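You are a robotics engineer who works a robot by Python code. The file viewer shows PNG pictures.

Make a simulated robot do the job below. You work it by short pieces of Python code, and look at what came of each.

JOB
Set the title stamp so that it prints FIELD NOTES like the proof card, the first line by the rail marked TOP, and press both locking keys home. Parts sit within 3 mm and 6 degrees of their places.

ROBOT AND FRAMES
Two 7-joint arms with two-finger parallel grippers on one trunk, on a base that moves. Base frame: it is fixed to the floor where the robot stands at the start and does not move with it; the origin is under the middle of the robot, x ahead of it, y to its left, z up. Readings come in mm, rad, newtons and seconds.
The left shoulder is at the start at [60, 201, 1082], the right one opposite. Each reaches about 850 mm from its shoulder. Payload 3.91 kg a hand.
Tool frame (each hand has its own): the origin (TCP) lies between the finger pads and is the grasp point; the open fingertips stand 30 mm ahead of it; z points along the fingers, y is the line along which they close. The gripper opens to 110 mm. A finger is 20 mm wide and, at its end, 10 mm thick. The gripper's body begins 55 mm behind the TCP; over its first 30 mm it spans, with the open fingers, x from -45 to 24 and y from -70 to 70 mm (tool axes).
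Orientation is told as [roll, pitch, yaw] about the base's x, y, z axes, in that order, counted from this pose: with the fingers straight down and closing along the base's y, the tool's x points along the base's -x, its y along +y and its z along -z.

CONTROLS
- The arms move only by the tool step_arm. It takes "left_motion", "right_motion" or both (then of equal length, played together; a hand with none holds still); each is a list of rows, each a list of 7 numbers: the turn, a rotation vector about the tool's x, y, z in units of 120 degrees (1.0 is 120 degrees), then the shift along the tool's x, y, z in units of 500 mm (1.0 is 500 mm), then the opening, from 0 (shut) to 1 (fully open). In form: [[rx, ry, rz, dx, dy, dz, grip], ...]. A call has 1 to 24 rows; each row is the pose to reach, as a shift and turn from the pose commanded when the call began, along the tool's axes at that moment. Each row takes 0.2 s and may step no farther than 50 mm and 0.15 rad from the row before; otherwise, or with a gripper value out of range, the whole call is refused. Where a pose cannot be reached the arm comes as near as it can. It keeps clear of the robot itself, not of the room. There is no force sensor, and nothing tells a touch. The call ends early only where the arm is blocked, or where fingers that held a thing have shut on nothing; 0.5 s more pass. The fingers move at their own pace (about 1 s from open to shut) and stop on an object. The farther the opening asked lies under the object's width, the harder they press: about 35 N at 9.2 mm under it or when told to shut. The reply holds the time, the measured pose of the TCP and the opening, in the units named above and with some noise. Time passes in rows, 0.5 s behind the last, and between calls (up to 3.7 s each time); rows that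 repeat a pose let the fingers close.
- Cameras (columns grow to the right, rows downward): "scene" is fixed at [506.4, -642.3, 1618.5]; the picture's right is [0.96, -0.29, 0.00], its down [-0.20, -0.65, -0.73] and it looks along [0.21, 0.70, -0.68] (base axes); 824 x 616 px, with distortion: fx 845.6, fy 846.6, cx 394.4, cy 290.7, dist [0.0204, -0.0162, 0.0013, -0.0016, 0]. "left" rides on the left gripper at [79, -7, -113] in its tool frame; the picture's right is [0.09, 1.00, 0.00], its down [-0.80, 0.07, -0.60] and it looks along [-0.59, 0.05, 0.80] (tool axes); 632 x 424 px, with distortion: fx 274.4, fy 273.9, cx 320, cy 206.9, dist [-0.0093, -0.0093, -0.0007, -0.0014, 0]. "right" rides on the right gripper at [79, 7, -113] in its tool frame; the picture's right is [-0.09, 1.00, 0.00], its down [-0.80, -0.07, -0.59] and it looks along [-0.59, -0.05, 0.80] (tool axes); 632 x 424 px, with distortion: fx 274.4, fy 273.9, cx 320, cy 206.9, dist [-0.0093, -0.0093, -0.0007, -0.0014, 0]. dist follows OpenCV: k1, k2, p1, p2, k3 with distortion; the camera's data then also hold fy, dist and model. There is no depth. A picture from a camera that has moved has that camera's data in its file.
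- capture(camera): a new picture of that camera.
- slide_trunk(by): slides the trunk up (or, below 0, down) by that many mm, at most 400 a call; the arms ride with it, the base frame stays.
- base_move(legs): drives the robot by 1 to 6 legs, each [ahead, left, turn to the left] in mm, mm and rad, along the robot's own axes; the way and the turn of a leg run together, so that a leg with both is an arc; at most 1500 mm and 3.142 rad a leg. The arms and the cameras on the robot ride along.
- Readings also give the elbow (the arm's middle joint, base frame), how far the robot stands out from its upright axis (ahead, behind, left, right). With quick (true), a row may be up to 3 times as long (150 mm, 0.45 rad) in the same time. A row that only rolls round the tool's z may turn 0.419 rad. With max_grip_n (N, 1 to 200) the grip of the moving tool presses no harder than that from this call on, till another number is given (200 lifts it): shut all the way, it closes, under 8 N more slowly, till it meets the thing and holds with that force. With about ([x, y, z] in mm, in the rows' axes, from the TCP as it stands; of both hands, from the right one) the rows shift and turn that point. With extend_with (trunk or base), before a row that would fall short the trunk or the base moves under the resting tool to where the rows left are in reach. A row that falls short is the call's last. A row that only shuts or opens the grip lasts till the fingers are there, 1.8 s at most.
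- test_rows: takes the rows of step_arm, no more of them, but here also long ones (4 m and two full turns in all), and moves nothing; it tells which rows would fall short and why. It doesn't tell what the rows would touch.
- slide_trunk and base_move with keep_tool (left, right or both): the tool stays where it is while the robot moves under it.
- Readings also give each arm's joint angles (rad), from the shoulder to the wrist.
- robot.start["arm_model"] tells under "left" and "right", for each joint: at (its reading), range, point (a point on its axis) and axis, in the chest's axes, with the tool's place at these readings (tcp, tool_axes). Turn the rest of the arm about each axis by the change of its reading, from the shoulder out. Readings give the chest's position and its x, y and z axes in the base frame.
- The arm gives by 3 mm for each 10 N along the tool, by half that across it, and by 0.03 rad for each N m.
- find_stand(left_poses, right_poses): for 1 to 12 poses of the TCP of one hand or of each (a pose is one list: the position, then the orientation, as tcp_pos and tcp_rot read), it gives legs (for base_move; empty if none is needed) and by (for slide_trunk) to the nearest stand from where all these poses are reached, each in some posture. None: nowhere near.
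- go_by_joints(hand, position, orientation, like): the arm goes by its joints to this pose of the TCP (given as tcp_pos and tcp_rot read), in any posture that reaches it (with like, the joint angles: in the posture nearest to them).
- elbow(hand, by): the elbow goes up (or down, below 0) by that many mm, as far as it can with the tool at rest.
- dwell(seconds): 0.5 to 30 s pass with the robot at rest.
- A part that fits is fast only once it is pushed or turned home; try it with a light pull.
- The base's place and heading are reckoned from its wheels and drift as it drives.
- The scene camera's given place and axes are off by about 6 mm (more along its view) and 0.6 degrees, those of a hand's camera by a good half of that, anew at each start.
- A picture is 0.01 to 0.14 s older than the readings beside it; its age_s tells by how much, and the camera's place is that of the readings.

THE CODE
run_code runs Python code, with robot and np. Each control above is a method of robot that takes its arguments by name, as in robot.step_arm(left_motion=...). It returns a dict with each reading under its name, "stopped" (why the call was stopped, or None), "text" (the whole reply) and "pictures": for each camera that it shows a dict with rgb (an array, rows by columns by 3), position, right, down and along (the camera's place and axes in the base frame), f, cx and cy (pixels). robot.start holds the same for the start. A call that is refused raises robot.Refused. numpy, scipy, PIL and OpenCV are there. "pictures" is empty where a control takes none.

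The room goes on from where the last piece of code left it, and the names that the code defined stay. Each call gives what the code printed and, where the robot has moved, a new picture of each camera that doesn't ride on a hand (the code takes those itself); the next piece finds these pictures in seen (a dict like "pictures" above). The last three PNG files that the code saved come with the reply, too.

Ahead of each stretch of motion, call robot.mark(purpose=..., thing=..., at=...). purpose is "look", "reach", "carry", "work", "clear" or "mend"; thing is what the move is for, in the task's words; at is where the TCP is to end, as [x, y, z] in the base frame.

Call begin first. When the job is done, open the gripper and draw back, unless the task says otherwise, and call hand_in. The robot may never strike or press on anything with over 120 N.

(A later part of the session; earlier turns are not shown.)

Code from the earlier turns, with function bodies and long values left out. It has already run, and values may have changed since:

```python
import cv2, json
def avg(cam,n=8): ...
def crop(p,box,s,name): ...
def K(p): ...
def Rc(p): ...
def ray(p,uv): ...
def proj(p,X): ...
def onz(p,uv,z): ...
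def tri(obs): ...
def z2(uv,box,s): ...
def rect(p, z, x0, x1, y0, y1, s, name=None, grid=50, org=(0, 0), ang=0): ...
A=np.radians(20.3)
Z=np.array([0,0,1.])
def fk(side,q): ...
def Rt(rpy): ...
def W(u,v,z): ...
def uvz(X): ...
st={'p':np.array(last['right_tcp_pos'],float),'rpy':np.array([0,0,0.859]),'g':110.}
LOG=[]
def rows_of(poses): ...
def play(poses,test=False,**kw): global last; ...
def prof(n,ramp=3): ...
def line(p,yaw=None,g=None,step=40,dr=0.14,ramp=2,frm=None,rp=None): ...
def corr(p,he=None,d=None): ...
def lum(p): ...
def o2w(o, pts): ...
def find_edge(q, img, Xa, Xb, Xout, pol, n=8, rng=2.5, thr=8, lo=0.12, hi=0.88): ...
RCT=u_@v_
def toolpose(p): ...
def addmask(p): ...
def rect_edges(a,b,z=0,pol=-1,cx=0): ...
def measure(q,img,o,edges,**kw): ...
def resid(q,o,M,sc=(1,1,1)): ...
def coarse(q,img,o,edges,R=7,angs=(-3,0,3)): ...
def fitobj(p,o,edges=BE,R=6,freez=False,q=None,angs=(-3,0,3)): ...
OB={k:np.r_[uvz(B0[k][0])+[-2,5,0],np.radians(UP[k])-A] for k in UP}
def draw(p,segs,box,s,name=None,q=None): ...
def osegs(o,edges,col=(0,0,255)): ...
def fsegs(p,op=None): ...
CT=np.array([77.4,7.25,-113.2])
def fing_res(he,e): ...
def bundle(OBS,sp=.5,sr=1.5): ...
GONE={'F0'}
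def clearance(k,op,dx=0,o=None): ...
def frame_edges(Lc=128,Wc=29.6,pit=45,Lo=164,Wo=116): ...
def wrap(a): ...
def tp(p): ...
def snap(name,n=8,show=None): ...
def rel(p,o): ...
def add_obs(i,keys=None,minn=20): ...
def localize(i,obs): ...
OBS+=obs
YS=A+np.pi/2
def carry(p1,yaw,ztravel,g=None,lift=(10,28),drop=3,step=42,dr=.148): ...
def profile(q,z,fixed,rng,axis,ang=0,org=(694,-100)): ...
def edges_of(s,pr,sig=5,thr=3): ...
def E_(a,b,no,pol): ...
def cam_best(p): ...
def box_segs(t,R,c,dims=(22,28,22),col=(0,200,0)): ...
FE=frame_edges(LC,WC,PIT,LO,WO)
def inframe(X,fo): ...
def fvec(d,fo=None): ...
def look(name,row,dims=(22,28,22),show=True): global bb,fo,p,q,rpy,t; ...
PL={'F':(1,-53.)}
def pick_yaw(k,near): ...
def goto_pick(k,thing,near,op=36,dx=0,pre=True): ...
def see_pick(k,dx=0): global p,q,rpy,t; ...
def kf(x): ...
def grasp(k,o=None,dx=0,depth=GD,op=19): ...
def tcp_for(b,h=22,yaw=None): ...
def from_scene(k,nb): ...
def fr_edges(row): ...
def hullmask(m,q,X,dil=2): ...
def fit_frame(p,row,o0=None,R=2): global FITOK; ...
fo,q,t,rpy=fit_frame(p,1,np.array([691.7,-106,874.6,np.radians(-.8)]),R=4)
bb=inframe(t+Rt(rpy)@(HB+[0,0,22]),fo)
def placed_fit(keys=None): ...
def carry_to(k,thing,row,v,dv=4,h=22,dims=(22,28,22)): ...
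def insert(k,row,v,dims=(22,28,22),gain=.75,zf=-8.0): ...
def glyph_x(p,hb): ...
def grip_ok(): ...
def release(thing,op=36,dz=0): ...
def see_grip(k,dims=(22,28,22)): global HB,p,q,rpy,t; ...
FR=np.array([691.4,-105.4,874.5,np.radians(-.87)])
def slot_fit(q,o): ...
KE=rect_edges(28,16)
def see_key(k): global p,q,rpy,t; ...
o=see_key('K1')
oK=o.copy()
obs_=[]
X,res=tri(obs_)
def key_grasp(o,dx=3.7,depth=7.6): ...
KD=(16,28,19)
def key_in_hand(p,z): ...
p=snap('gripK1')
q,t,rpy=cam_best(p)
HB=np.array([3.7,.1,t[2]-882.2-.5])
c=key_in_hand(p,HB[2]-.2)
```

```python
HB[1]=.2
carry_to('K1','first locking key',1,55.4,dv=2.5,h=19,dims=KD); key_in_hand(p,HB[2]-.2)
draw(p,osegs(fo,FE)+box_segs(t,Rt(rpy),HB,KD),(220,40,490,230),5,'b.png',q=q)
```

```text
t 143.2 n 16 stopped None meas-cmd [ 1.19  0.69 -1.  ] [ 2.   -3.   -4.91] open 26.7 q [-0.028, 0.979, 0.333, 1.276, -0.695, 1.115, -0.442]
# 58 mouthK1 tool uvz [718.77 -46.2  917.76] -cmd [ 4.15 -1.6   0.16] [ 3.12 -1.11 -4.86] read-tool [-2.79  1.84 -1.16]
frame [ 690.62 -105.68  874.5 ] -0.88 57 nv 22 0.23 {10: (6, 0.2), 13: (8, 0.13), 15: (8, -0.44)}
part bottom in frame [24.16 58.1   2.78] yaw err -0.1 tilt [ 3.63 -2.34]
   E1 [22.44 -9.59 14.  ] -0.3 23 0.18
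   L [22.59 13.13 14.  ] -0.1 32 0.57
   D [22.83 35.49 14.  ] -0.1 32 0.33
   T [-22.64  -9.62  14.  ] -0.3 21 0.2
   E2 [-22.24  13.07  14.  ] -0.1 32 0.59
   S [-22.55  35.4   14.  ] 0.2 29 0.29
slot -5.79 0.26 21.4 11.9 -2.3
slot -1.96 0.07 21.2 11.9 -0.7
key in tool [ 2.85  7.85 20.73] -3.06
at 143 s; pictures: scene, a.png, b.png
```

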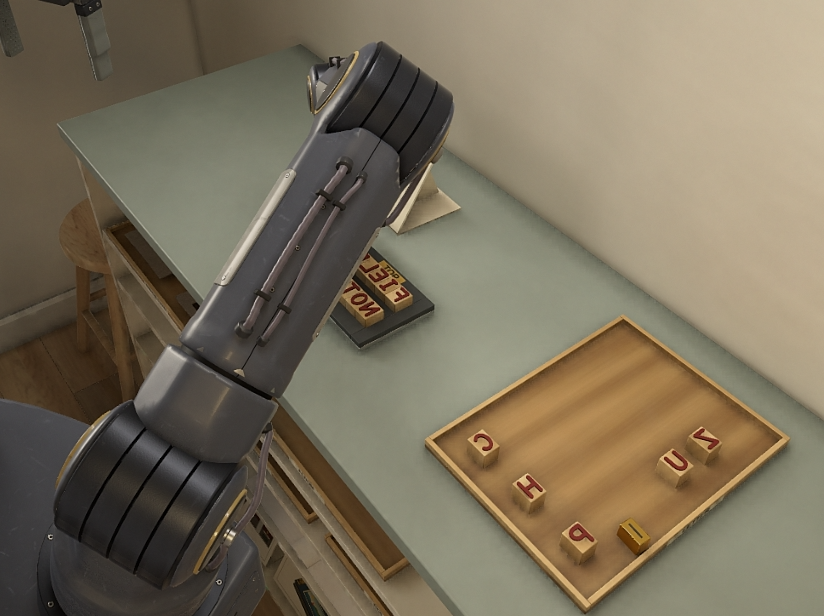

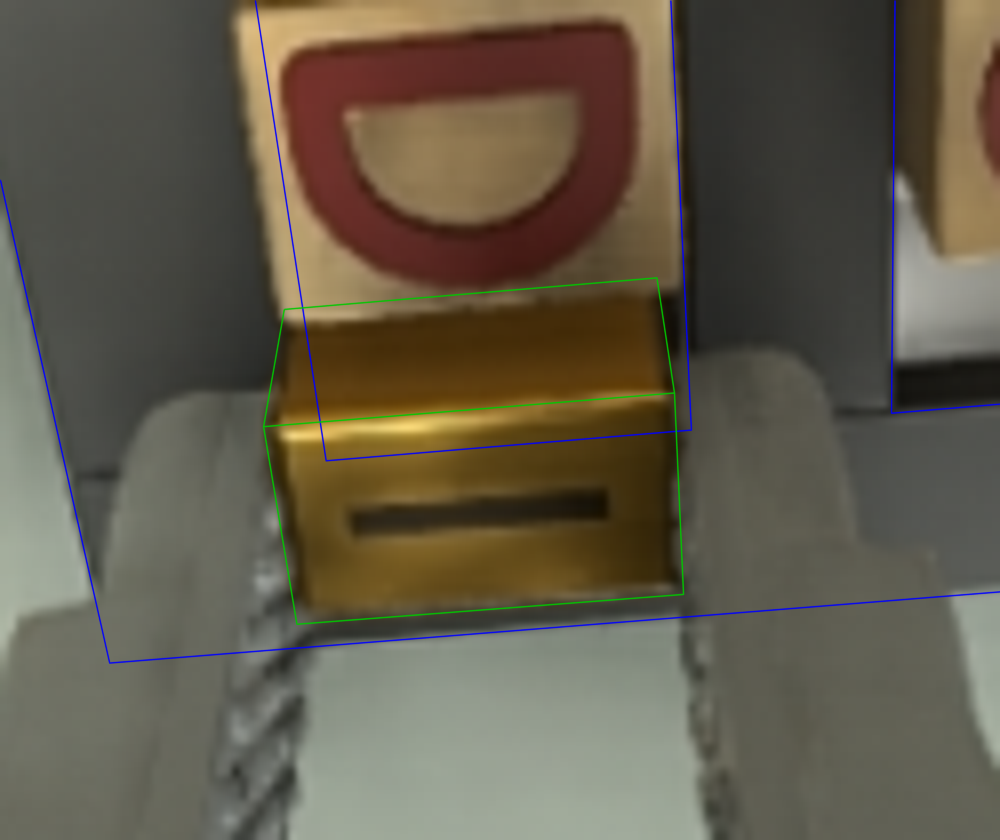

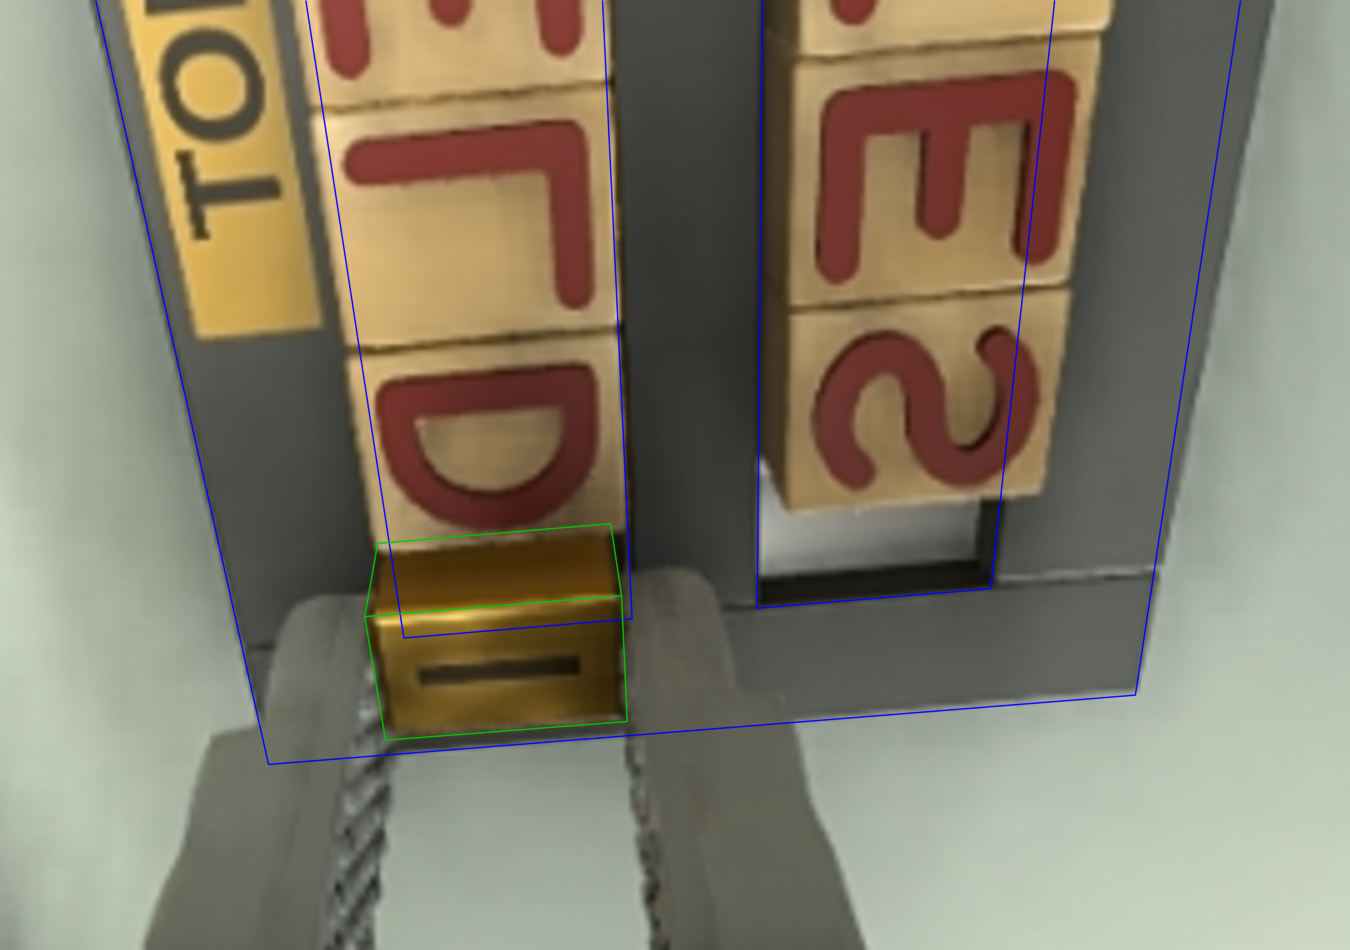

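```python
play(line(st['p']+fvec([.8*(22.55-bb[0]),.9*(55.2-bb[1]),1.6-bb[2]]),step=2.5,ramp=1))
look('mouthK1b',1,KD); placed_fit(['D','S'])
```

```text
t 143.9 n 2 stopped None meas-cmd [2.13 0.28 0.27] [ 5.   -4.   -4.91] open 26.7 q [-0.024, 0.97, 0.332, 1.295, -0.695, 1.105, -0.436]
# 59 mouthK1b tool uvz [715.16 -48.71 916.59] -cmd [ 1.86 -1.53  0.16] [ 5.06 -1.64 -5.05] read-tool [0.24 1.05 0.11]
frame [ 691.09 -105.61  874.33] -0.88 61 nv 24 0.19 {10: (4, 0.16), 11: (4, -0.28), 13: (8, 0.2), 15: (8, -0.21)}
part bottom in frame [22.18 55.14  2.34] yaw err -0.1 tilt [ 6.26 -3.18]
   D [22.89 35.49 14.  ] -0.5 28 0.27
   S [-22.47  35.34  14.  ] 0.4 28 0.21
at 144 s; pictures: scene, a.png
```

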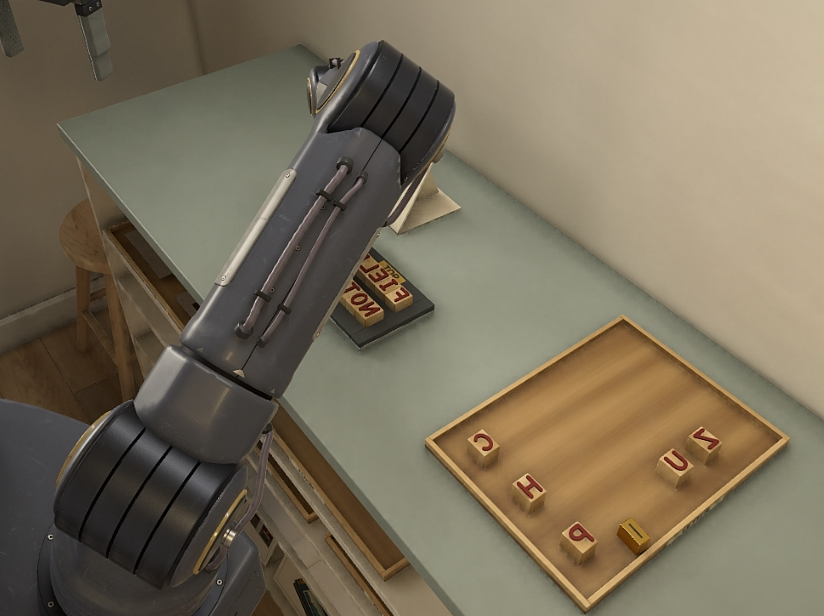

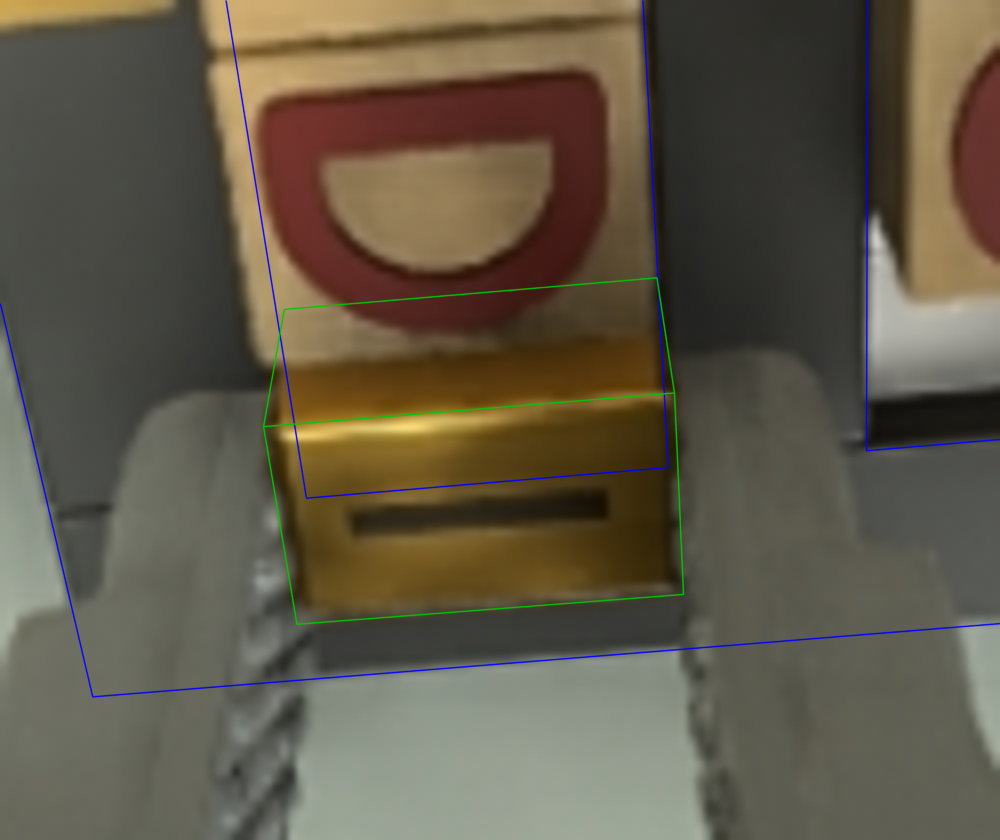

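```python
p0=st['p'].copy(); r0=st['rpy'].copy(); d=fvec([.2,0,0])
play([(p0+d-Z*1.5,r0,17),(p0+d-Z*3.8,r0,17),(p0+d-Z*6,r0,17)])
look('inK1',1,KD); placed_fit(['D','S'])
```

```text
t 144.8 n 3 stopped None meas-cmd [ 1.45 -0.38  1.47] [-1.   -4.   -4.91] open 26.7 q [-0.024, 0.976, 0.326, 1.299, -0.7, 1.091, -0.433]
# 60 inK1 tool uvz [716.22 -49.85 912.  ] -cmd [ 2.72 -2.66  1.57] [ 0.69 -2.59 -7.08] read-tool [-1.5  1.8 -0.1]
frame [ 690.97 -106.26  873.69] -0.92 58 nv 22 0.19 {10: (4, 0.29), 11: (4, -0.24), 13: (8, 0.14), 15: (6, -0.35)}
part bottom in frame [22.45 55.41 -2.21] yaw err -0.1 tilt [ 0.83 -3.51]
   D [22.84 35.58 14.  ] 0.2 28 0.4
   S [-22.48  35.42  14.  ] 0.1 30 0.36
at 145 s; pictures: scene, a.png
```

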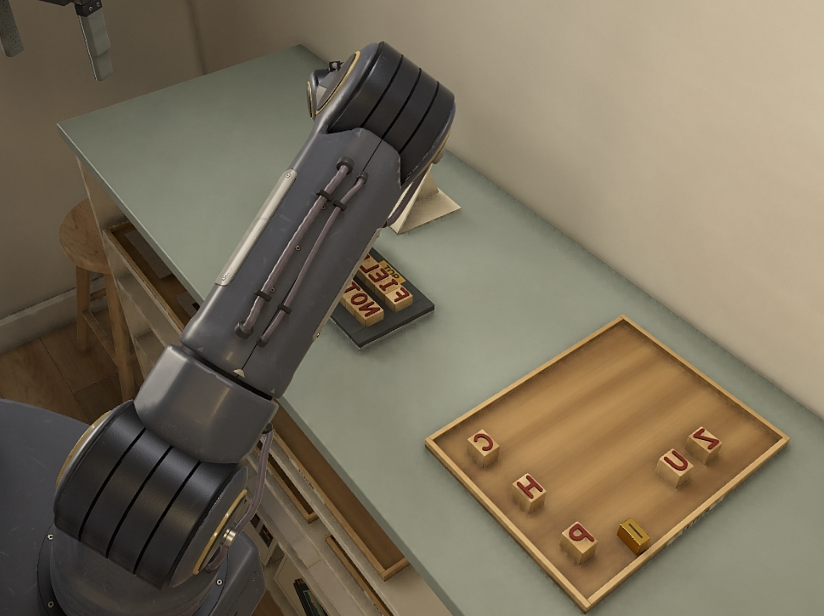

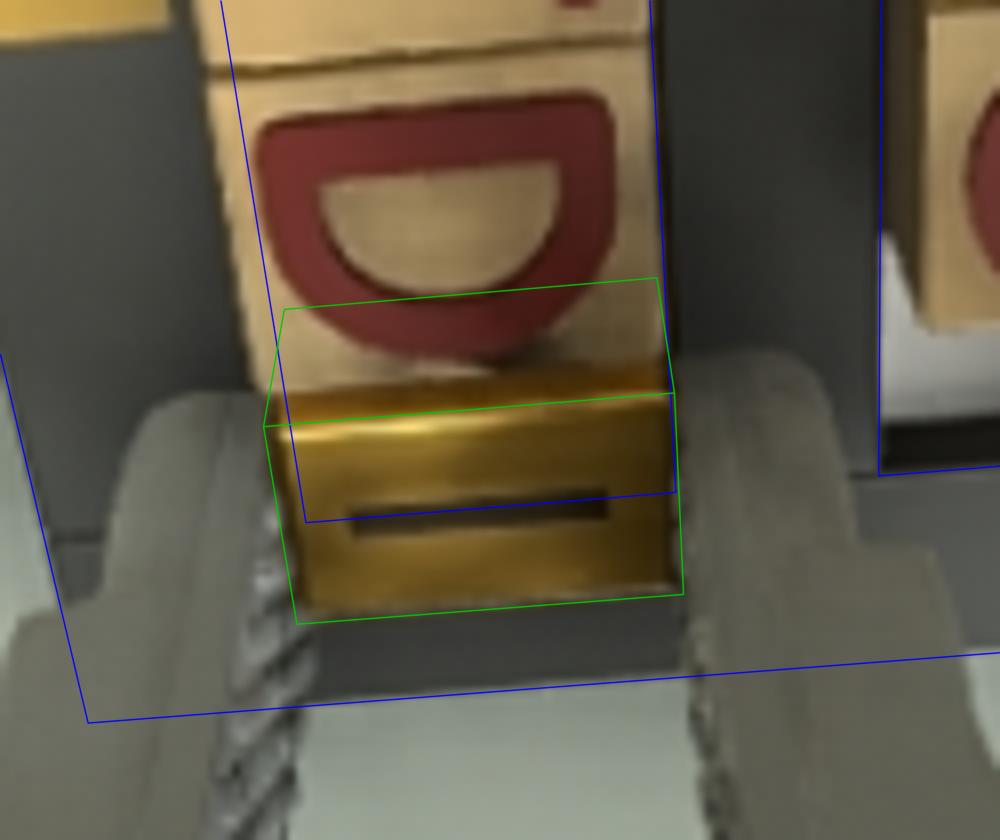

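```python
robot.mark(purpose='work',thing='first locking key',at=tcp_for([22.5,55.4,-8],19).round(0).tolist())
def cmd_depth(): return st['p'][2]-HB[2]-19-FR[2]
play(line(st['p']-Z*7,step=2.5,ramp=1))
look('pressK1',1,KD); print('commanded bottom',cmd_depth())
```

```text
t 145.7 n 3 stopped None meas-cmd [2.15 1.92 4.27] [-1.   -2.   -4.91] open 26.7 q [-0.024, 0.988, 0.323, 1.295, -0.703, 1.086, -0.433]
# 61 pressK1 tool uvz [714.42 -48.19 906.96] -cmd [ 0.92 -1.    3.53] [ 0.89 -2.14 -6.35] read-tool [1.76 2.06 0.74]
frame [ 691.26 -105.62  873.59] -0.91 58 nv 22 0.22 {10: (4, 0.35), 11: (4, -0.43), 13: (8, 0.17), 15: (6, -0.32)}
part bottom in frame [22.45 55.9  -7.45] yaw err -0.1 tilt [ 0.9  -2.05]
commanded bottom -10.977251498708142
at 146 s; pictures: scene, a.png
```

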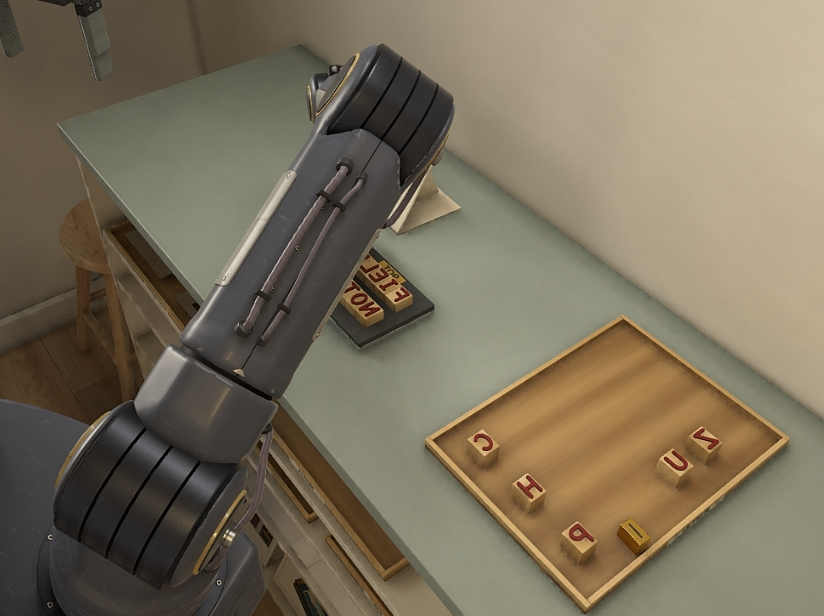

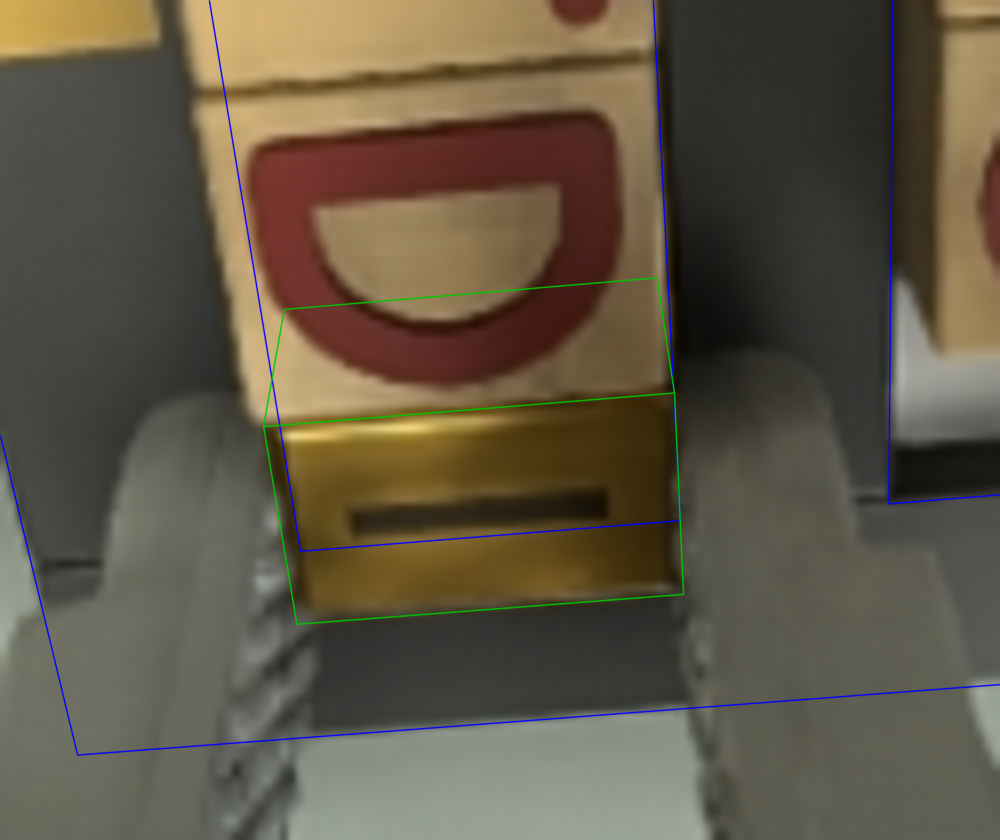

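```python
def cam_best(p,wc=None):
    t,rpy=tp(p); r2=rpy+wrap(p['rot']+[.0019,0,0]-rpy)*.65
    t2=(.2*t+.45*p['tcp']+.35*p['cp']) if np.linalg.norm(p['tcp']-p['cp'])<2.5 else .3*t+.7*p['tcp']; R=Rt(r2)
    q=dict(p); lum(p); q['lum']=p['lum']; q['position']=t2+R@CT; q['right'],q['down'],q['along']=RCT@R.T
    return corr(q),t2,r2
fo,q,t,rpy=fit_frame(p,1); print(inframe(t+Rt(rpy)@(HB+[0,0,19]),fo))
play(line(st['p']-Z*5.5,step=3,ramp=1))
look('pressK1b',1,KD); print('commanded bottom',cmd_depth())
```

```text
frame [ 692.02 -105.43  874.98] -0.91 58 nv 22 0.22 {10: (4, 0.33), 11: (4, -0.43), 13: (8, 0.18), 15: (6, -0.33)}
[22.45 55.88 -7.41]
t 146.3 n 2 stopped None meas-cmd [2.15 1.92 9.77] [-1.   -2.   -4.91] open 26.7 q [-0.023, 0.991, 0.321, 1.29, -0.702, 1.086, -0.435]
# 62 pressK1b tool uvz [714.46 -48.18 906.87] -cmd [ 0.96 -1.    8.94] [ 0.51 -2.2  -6.32] read-tool [1.71 2.05 0.83]
frame [ 692.03 -105.44  874.98] -0.92 58 nv 22 0.22 {10: (4, 0.3), 11: (4, -0.43), 13: (8, 0.19), 15: (6, -0.35)}
part bottom in frame [22.46 55.89 -7.44] yaw err -0.09 tilt [ 0.76 -2.07]
commanded bottom -16.477251498708142
at 146 s; pictures: scene, a.png
```

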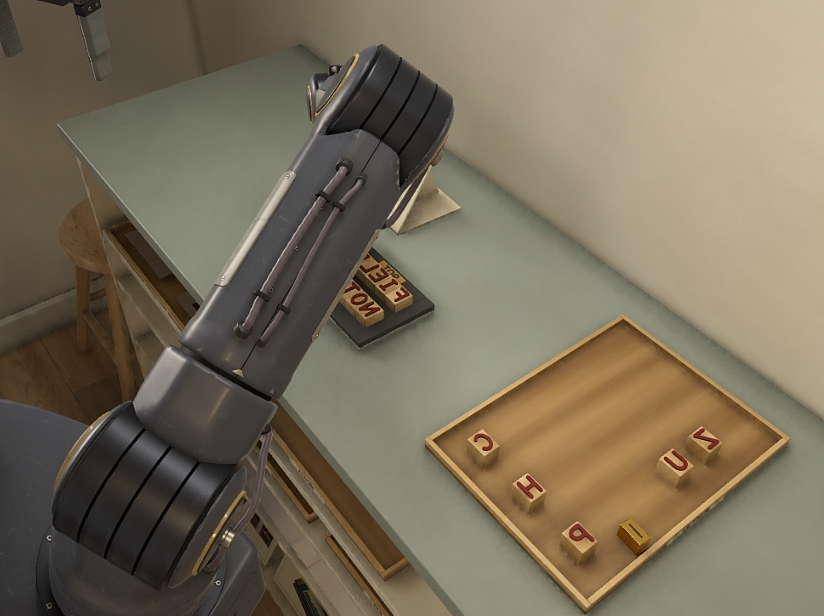

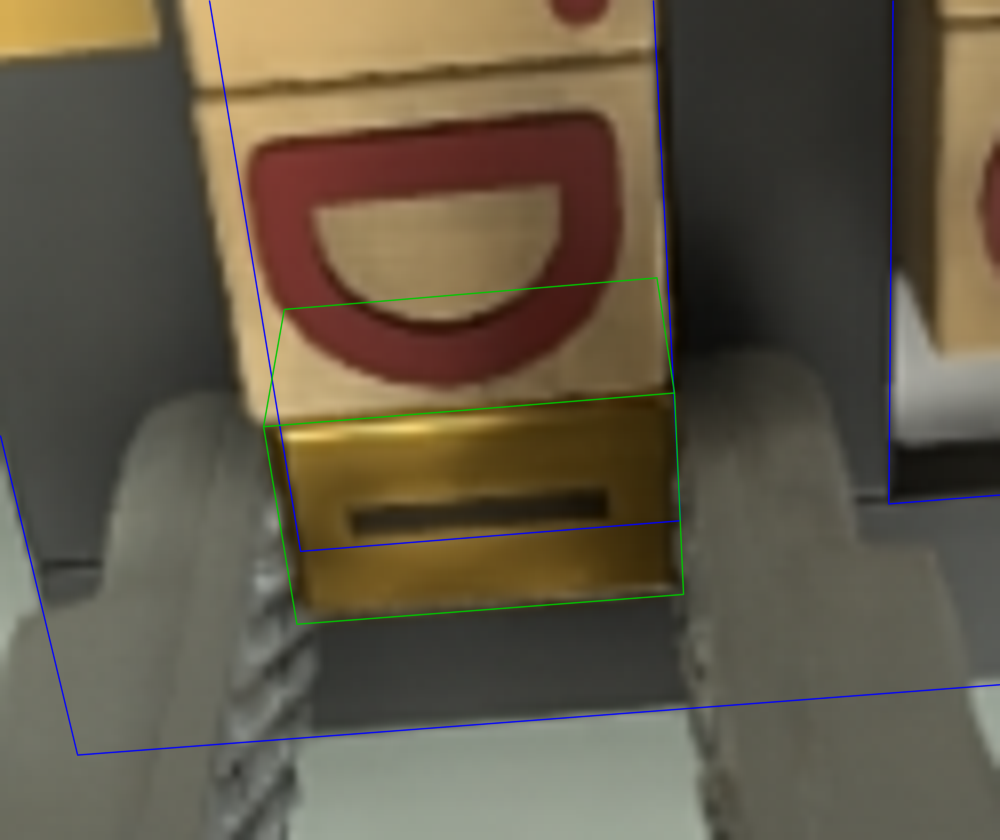

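```python
play(line(st['p']+Z*(-5.0-cmd_depth()),step=4,ramp=1))
look('pullK1',1,KD); print('commanded bottom',cmd_depth())
```

```text
t 147.2 n 3 stopped None meas-cmd [ 2.25  1.92 -1.7 ] [ 2.   -3.   -3.91] open 26.7 q [-0.023, 0.983, 0.321, 1.3, -0.7, 1.082, -0.435]
# 63 pullK1 tool uvz [716.29 -48.74 907.23] -cmd [ 2.79 -1.55 -2.18] [ 2.03 -3.1  -5.05] read-tool [-0.02  2.57  0.47]
frame [ 692.57 -105.61  875.11] -0.89 58 nv 22 0.21 {10: (4, 0.29), 11: (4, -0.36), 13: (8, 0.19), 15: (6, -0.34)}
part bottom in frame [22.46 55.9  -7.47] yaw err -0.05 tilt [ 3.25 -3.03]
commanded bottom -5.0
at 147 s; pictures: scene, a.png
```

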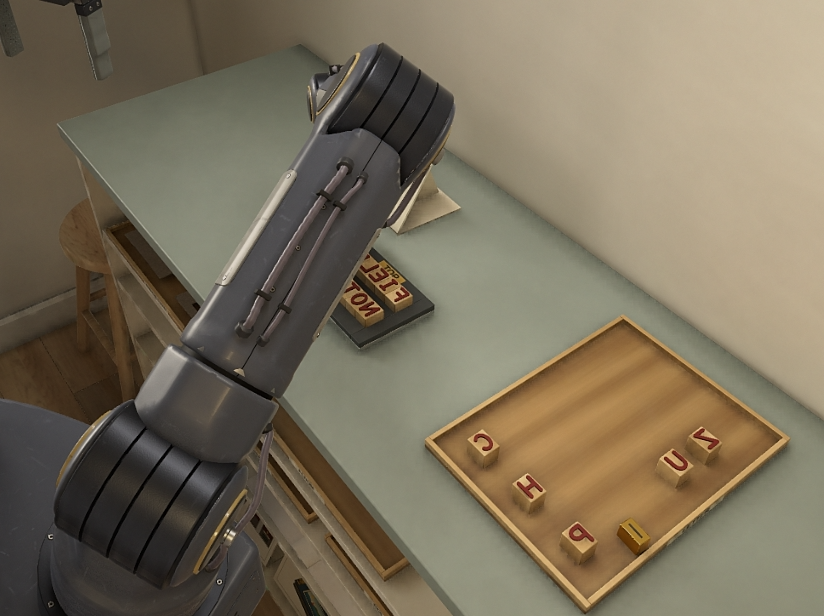

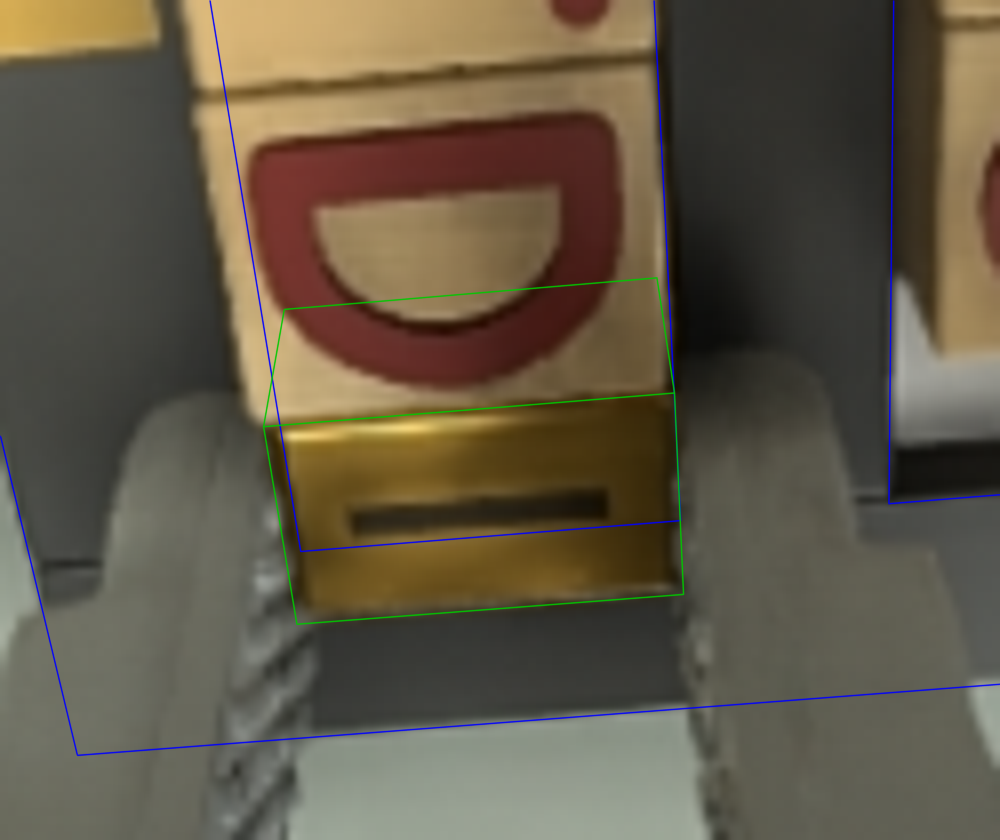

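```python
PL['K1']=(1,55.9)
play(release('first locking key',35,-2.2)); HELD=None
goto_pick('K2','second locking key',np.radians(16),op=37,dx=4); o=see_key('K2'); print(clearance('K2',38,3.7,o))
```

```text
t 148.1 n 2 stopped None meas-cmd [ 0.15  0.32 -0.6 ] [ 6.    2.   -2.91] open 34.7 q [-0.023, 0.986, 0.321, 1.295, -0.698, 1.089, -0.438]
t 152.1 n 17 stopped None meas-cmd [ 1.03 -2.43  1.09] [ 1.    2.   -2.96] open 37.6 q [0.815, 0.382, -0.094, 1.695, -0.25, 0.806, -0.171]
# 64 preK2 tool uvz [ 706.48 -565.02  923.3 ] -cmd [-1.46 -2.39  1.1 ] [ 3.28  2.24 -3.08] read-tool [ 1.58 -0.24 -0.  ]
slot -0.61 0.32 18.2 2.3 -0.1
slot -0.01 0.0 18.2 2.3 0.0
used ['P', 'H'] vis-cmd [-2.34 -3.17 -0.37] target shift [ 0.36  0.6   0.   -0.07] in tool [ 1.47  3.89 39.64]
{}
at 152 s; pictures: scene, a.png, b.png
```

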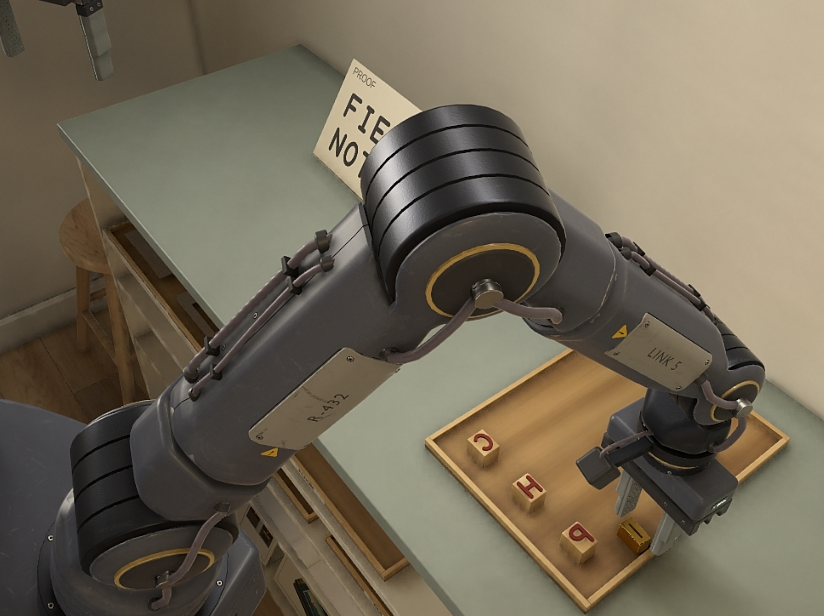

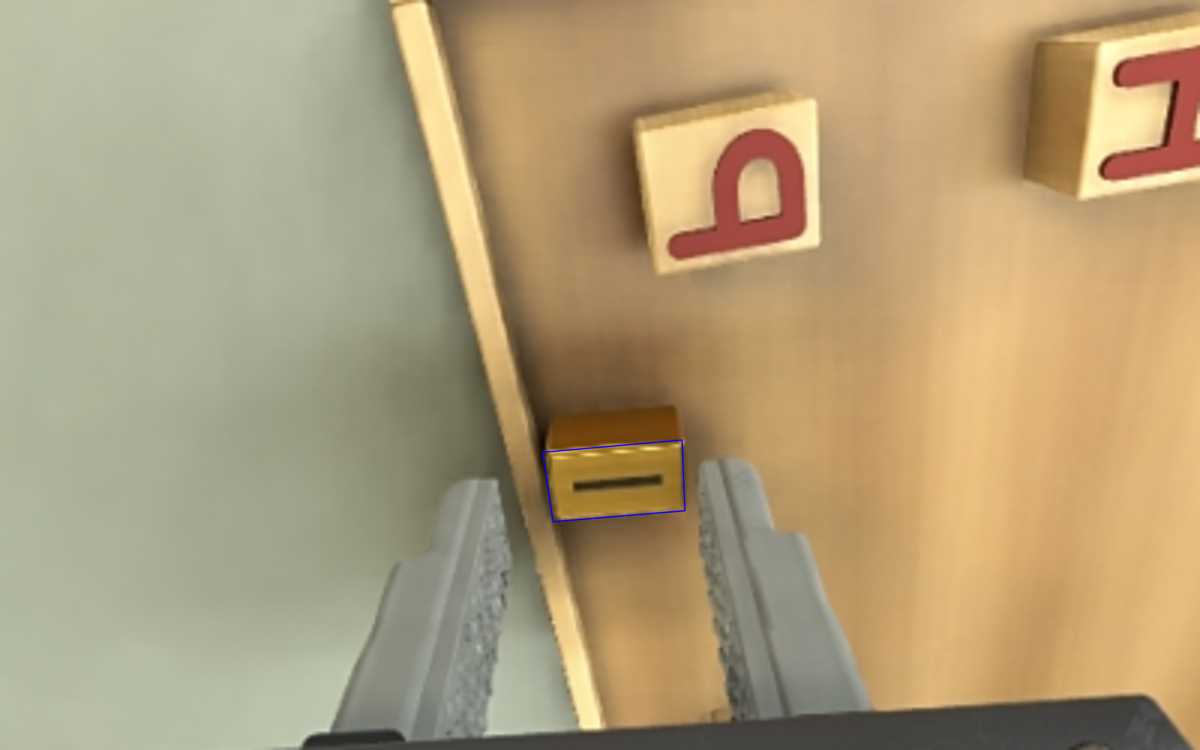

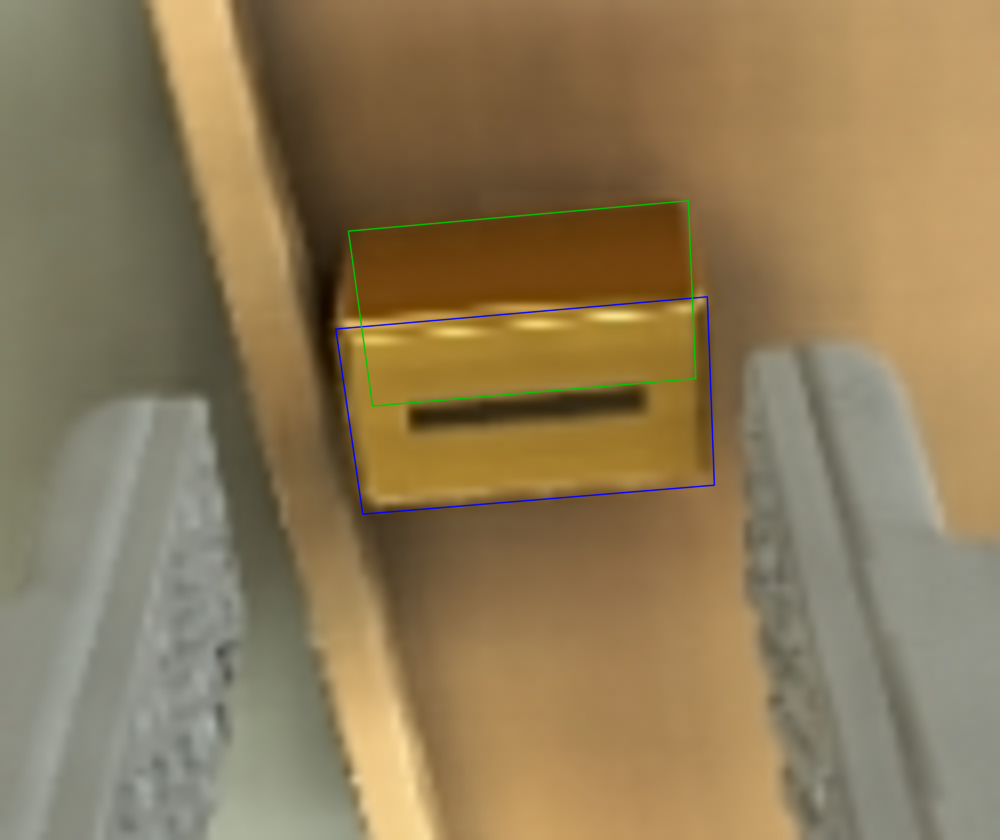

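```python
OB['K2']=o.copy()
key_grasp(o,depth=7.2); HELD=KD; see_grip('K2',KD)
c=key_in_hand(p,HB[2]-.2); HB[0]=c[0]; HB[1]=.2; print(HB,'vis-cmd',uvz(t-st['p']))
draw(p,box_segs(t,Rt(rpy),HB,KD),(260,110,385,215),8,'b.png',q=q)
```

```text
t 154.6 n 5 stopped None meas-cmd [ 0.38 -0.77 -0.4 ] [ 1.    4.   -5.45] open 26.6 q [0.808, 0.422, -0.098, 1.698, -0.255, 0.764, -0.154]
# 65 gripK2 tool uvz [ 709.85 -560.15  904.41] -cmd [-0.26 -0.93 -0.59] [ 2.31  4.82 -6.62] read-tool [0.35 0.07 0.19]
['P', 'H'] expected in tool [ 4.01 -0.82 21.73]
slot 0.06 -0.16 18.4 2.4 -0.1
slot -0.03 0.0 18.5 2.3 0.0
key in tool [ 4.17  0.06 21.53] -0.07
[ 4.17  0.2  21.73] vis-cmd [-1.62 -2.02 -1.08]
at 155 s; pictures: scene, b.png
```

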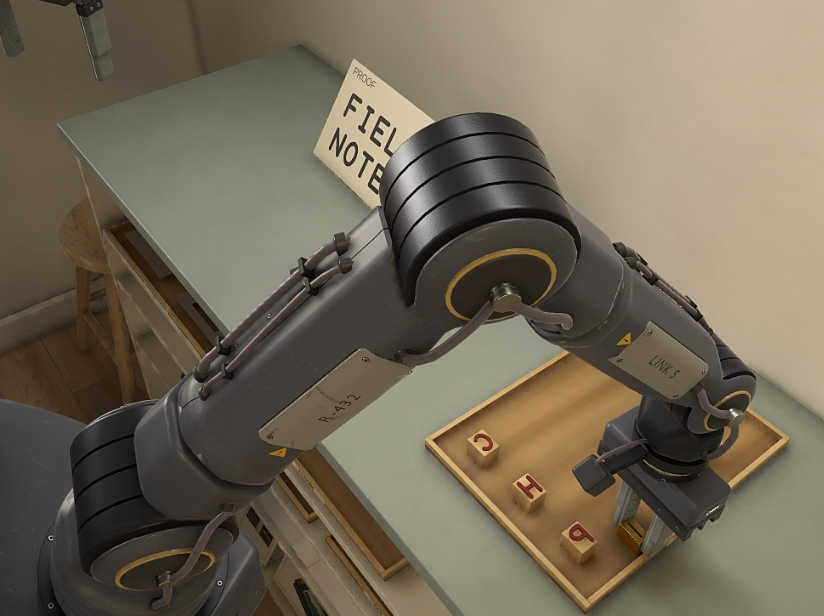

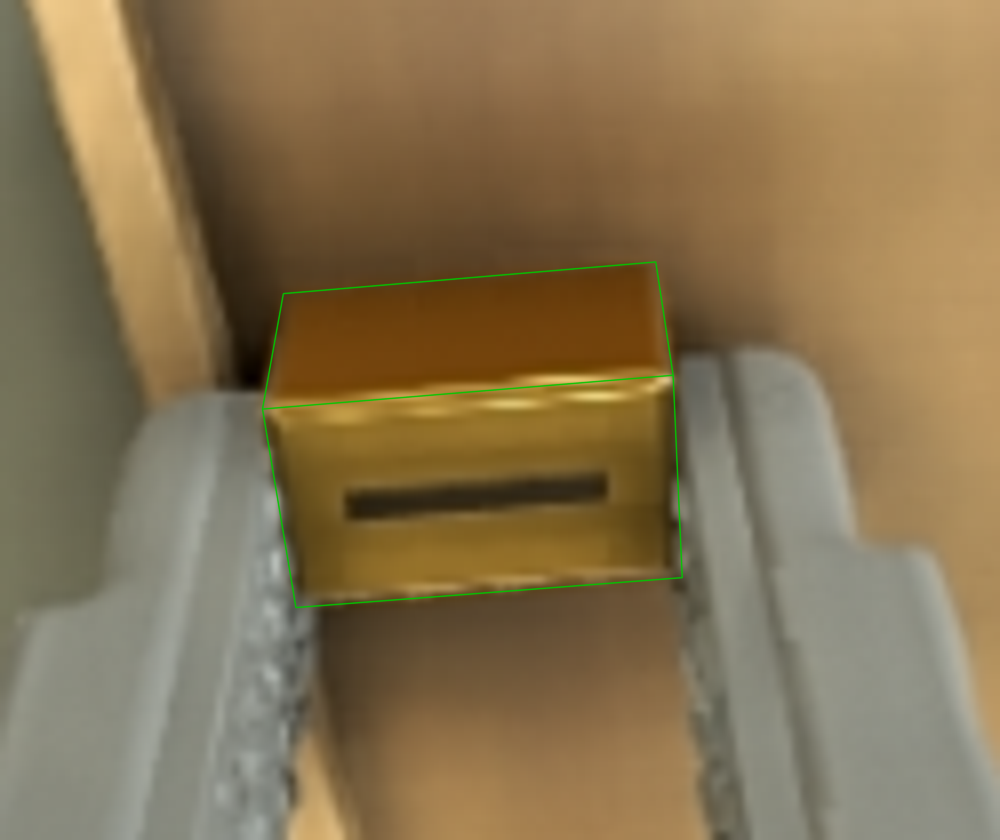

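```python
FR[0]=690.8; HB[1]=.1
carry_to('K2','second locking key',-1,55.6,dv=2.2,h=19,dims=KD)
draw(p,osegs(fo,FE)+box_segs(t,Rt(rpy),HB,KD),(150,40,420,230),5,'b.png',q=q)
```

```text
t 159.3 n 19 stopped None meas-cmd [-1.05 -1.06 -1.23] [ 4.   -2.   -4.91] open 26.6 q [-0.059, 0.925, 0.349, 1.443, -0.723, 1.049, -0.314]
# 66 mouthK2 tool uvz [671.21 -44.12 916.33] -cmd [ 2.26 -1.02 -2.1 ] [ 2.57 -0.68 -3.43] read-tool [-3.61  0.39  0.87]
frame [ 690.47 -105.95  874.75] -1.05 54 nv 17 0.16 {10: (3, -0.17), 11: (4, -0.23), 12: (4, -0.01), 13: (6, 0.17)}
part bottom in frame [-23.11  57.86   1.98] yaw err 0.1 tilt [ 4.73 -1.54]
   E1 [22.57 -9.23 14.  ] -0.4 32 0.67
   L [22.7  12.98 14.  ] -0.2 32 0.65
   D [23.04 35.34 14.  ] -0.1 32 0.38
   E2 [-22.11  12.83  14.  ] 0.3 32 0.67
   S [-22.38  35.07  14.  ] 0.1 32 0.33
at 159 s; pictures: scene, a.png, b.png
```

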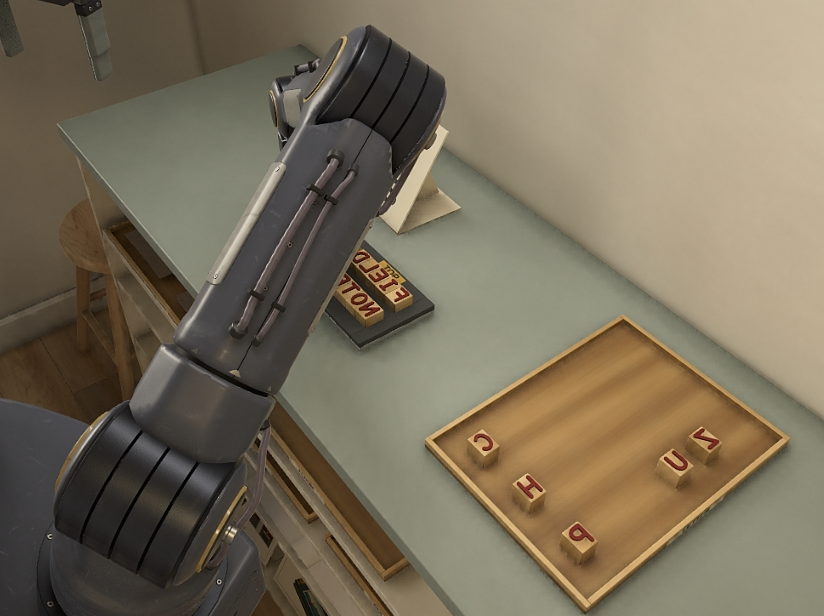

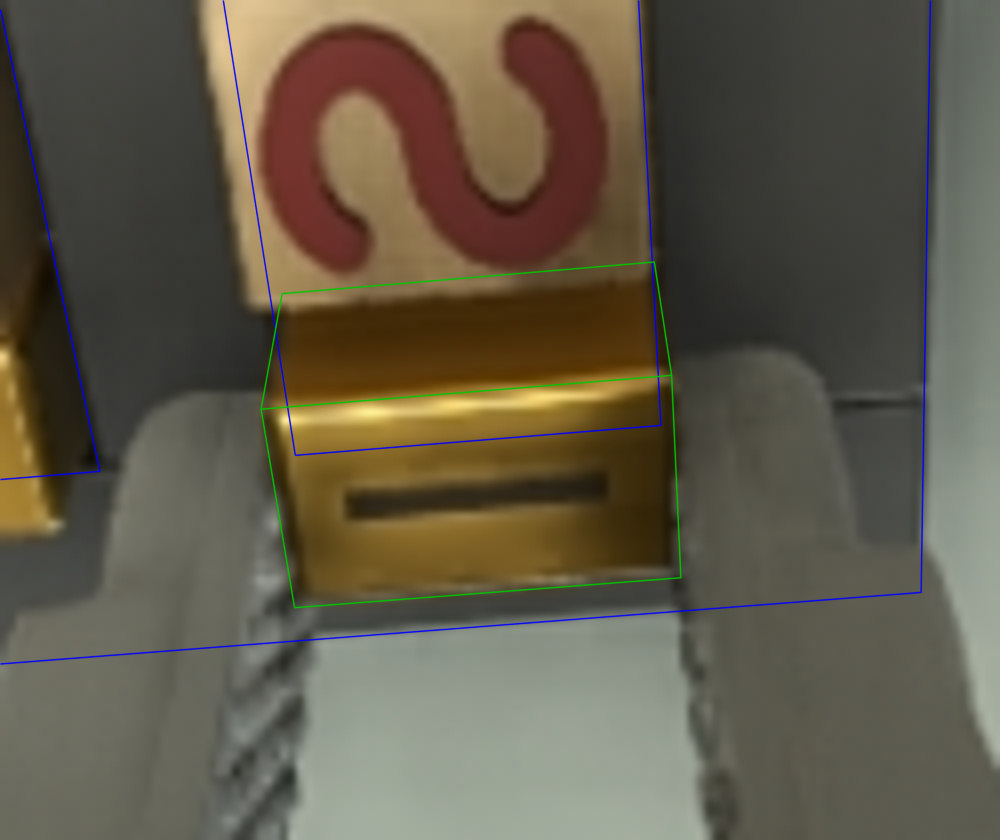

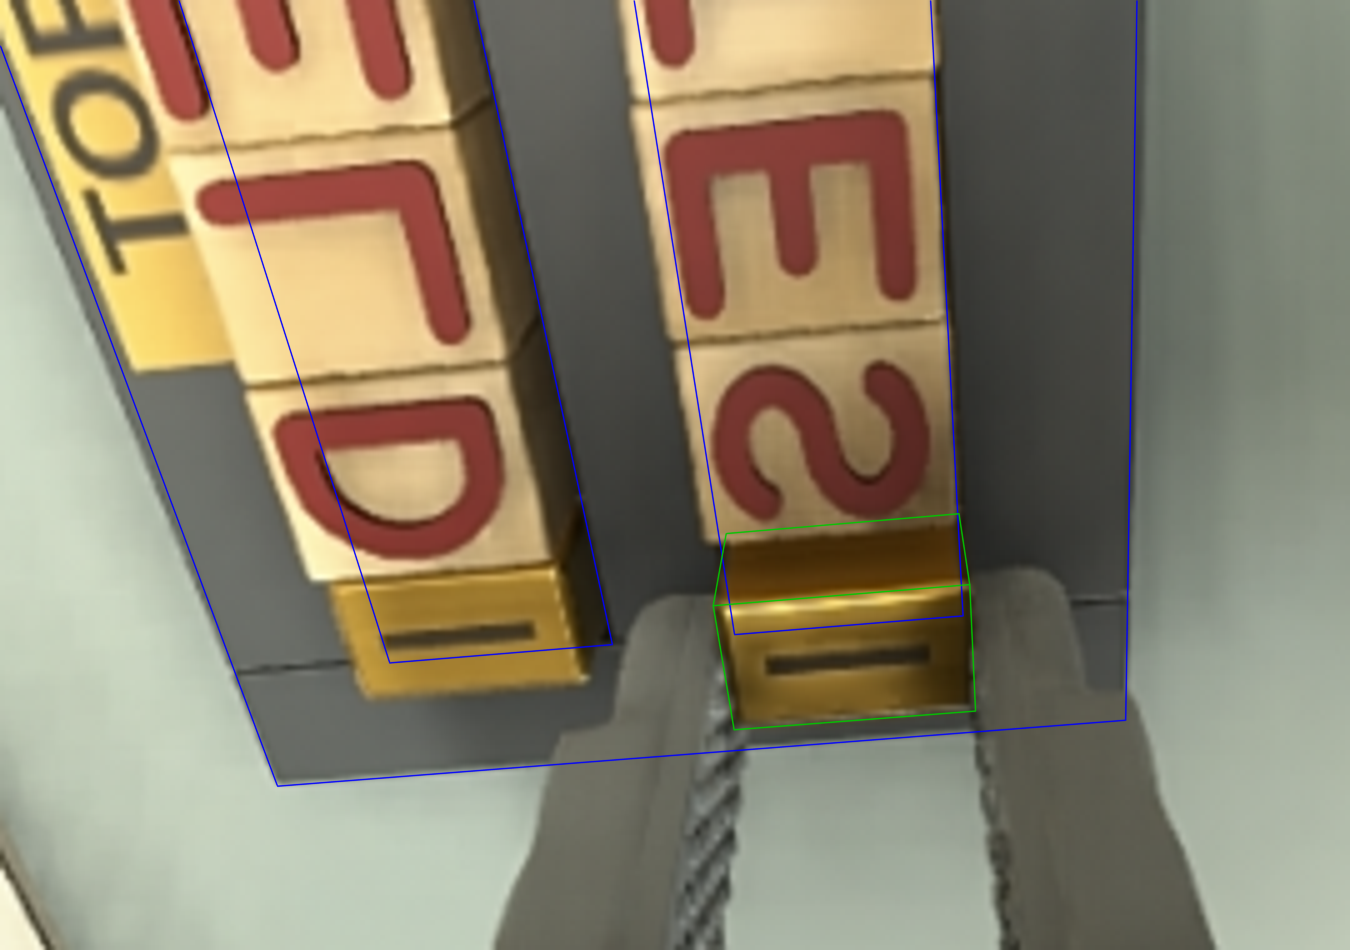

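```python
for z in (10,11,12):
    o=np.r_[uvz(o2w(fo,[22.5,55.9,z])[0]),fo[3]]; o=slot_fit(q,o); print(z,inframe(W(*o[:3]),fo))
p0=st['p'].copy(); r0=st['rpy'].copy(); d=fvec([.75*(-22.45-bb[0]),.95*(55.3-bb[1]),0])
play([(p0+d*.7,r0,17),(p0+d-Z*.6,r0,17),(p0+d-Z*2.8,r0,17),(p0+d-Z*5.5,r0,17)])
look('inK2',-1,KD); placed_fit(['D','S']); print(cmd_depth())
```

```text
slot 0.8 0.61 18.2 2.3 -0.0
10 [23.3  56.51 10.  ]
slot 0.45 0.11 18.1 2.3 -0.0
11 [22.95 56.01 11.  ]
slot 0.08 -0.39 18.1 2.3 -0.0
12 [22.58 55.51 12.  ]
t 160.4 n 4 stopped None meas-cmd [ 0.58 -0.94 -1.63] [ 4.   -2.   -4.91] open 26.6 q [-0.054, 0.927, 0.346, 1.449, -0.726, 1.038, -0.316]
# 67 inK2 tool uvz [670.25 -47.06 912.44] -cmd [ 0.84 -1.53 -0.49] [ 4.25  0.4  -2.89] read-tool [-0.63  0.45 -1.14]
frame [ 690.59 -106.28  873.51] -1.05 56 nv 19 0.2 {10: (4, -0.23), 11: (3, -0.32), 12: (6, -0.01), 13: (6, 0.24)}
part bottom in frame [-22.32  55.45  -2.15] yaw err 0.11 tilt [ 5.32 -1.16]
   D [23.04 35.35 14.  ] -0.3 32 0.35
   S [-22.35  35.14  14.  ] 0.1 31 0.37
-2.2999999999999545
at 160 s; pictures: scene, a.png
```

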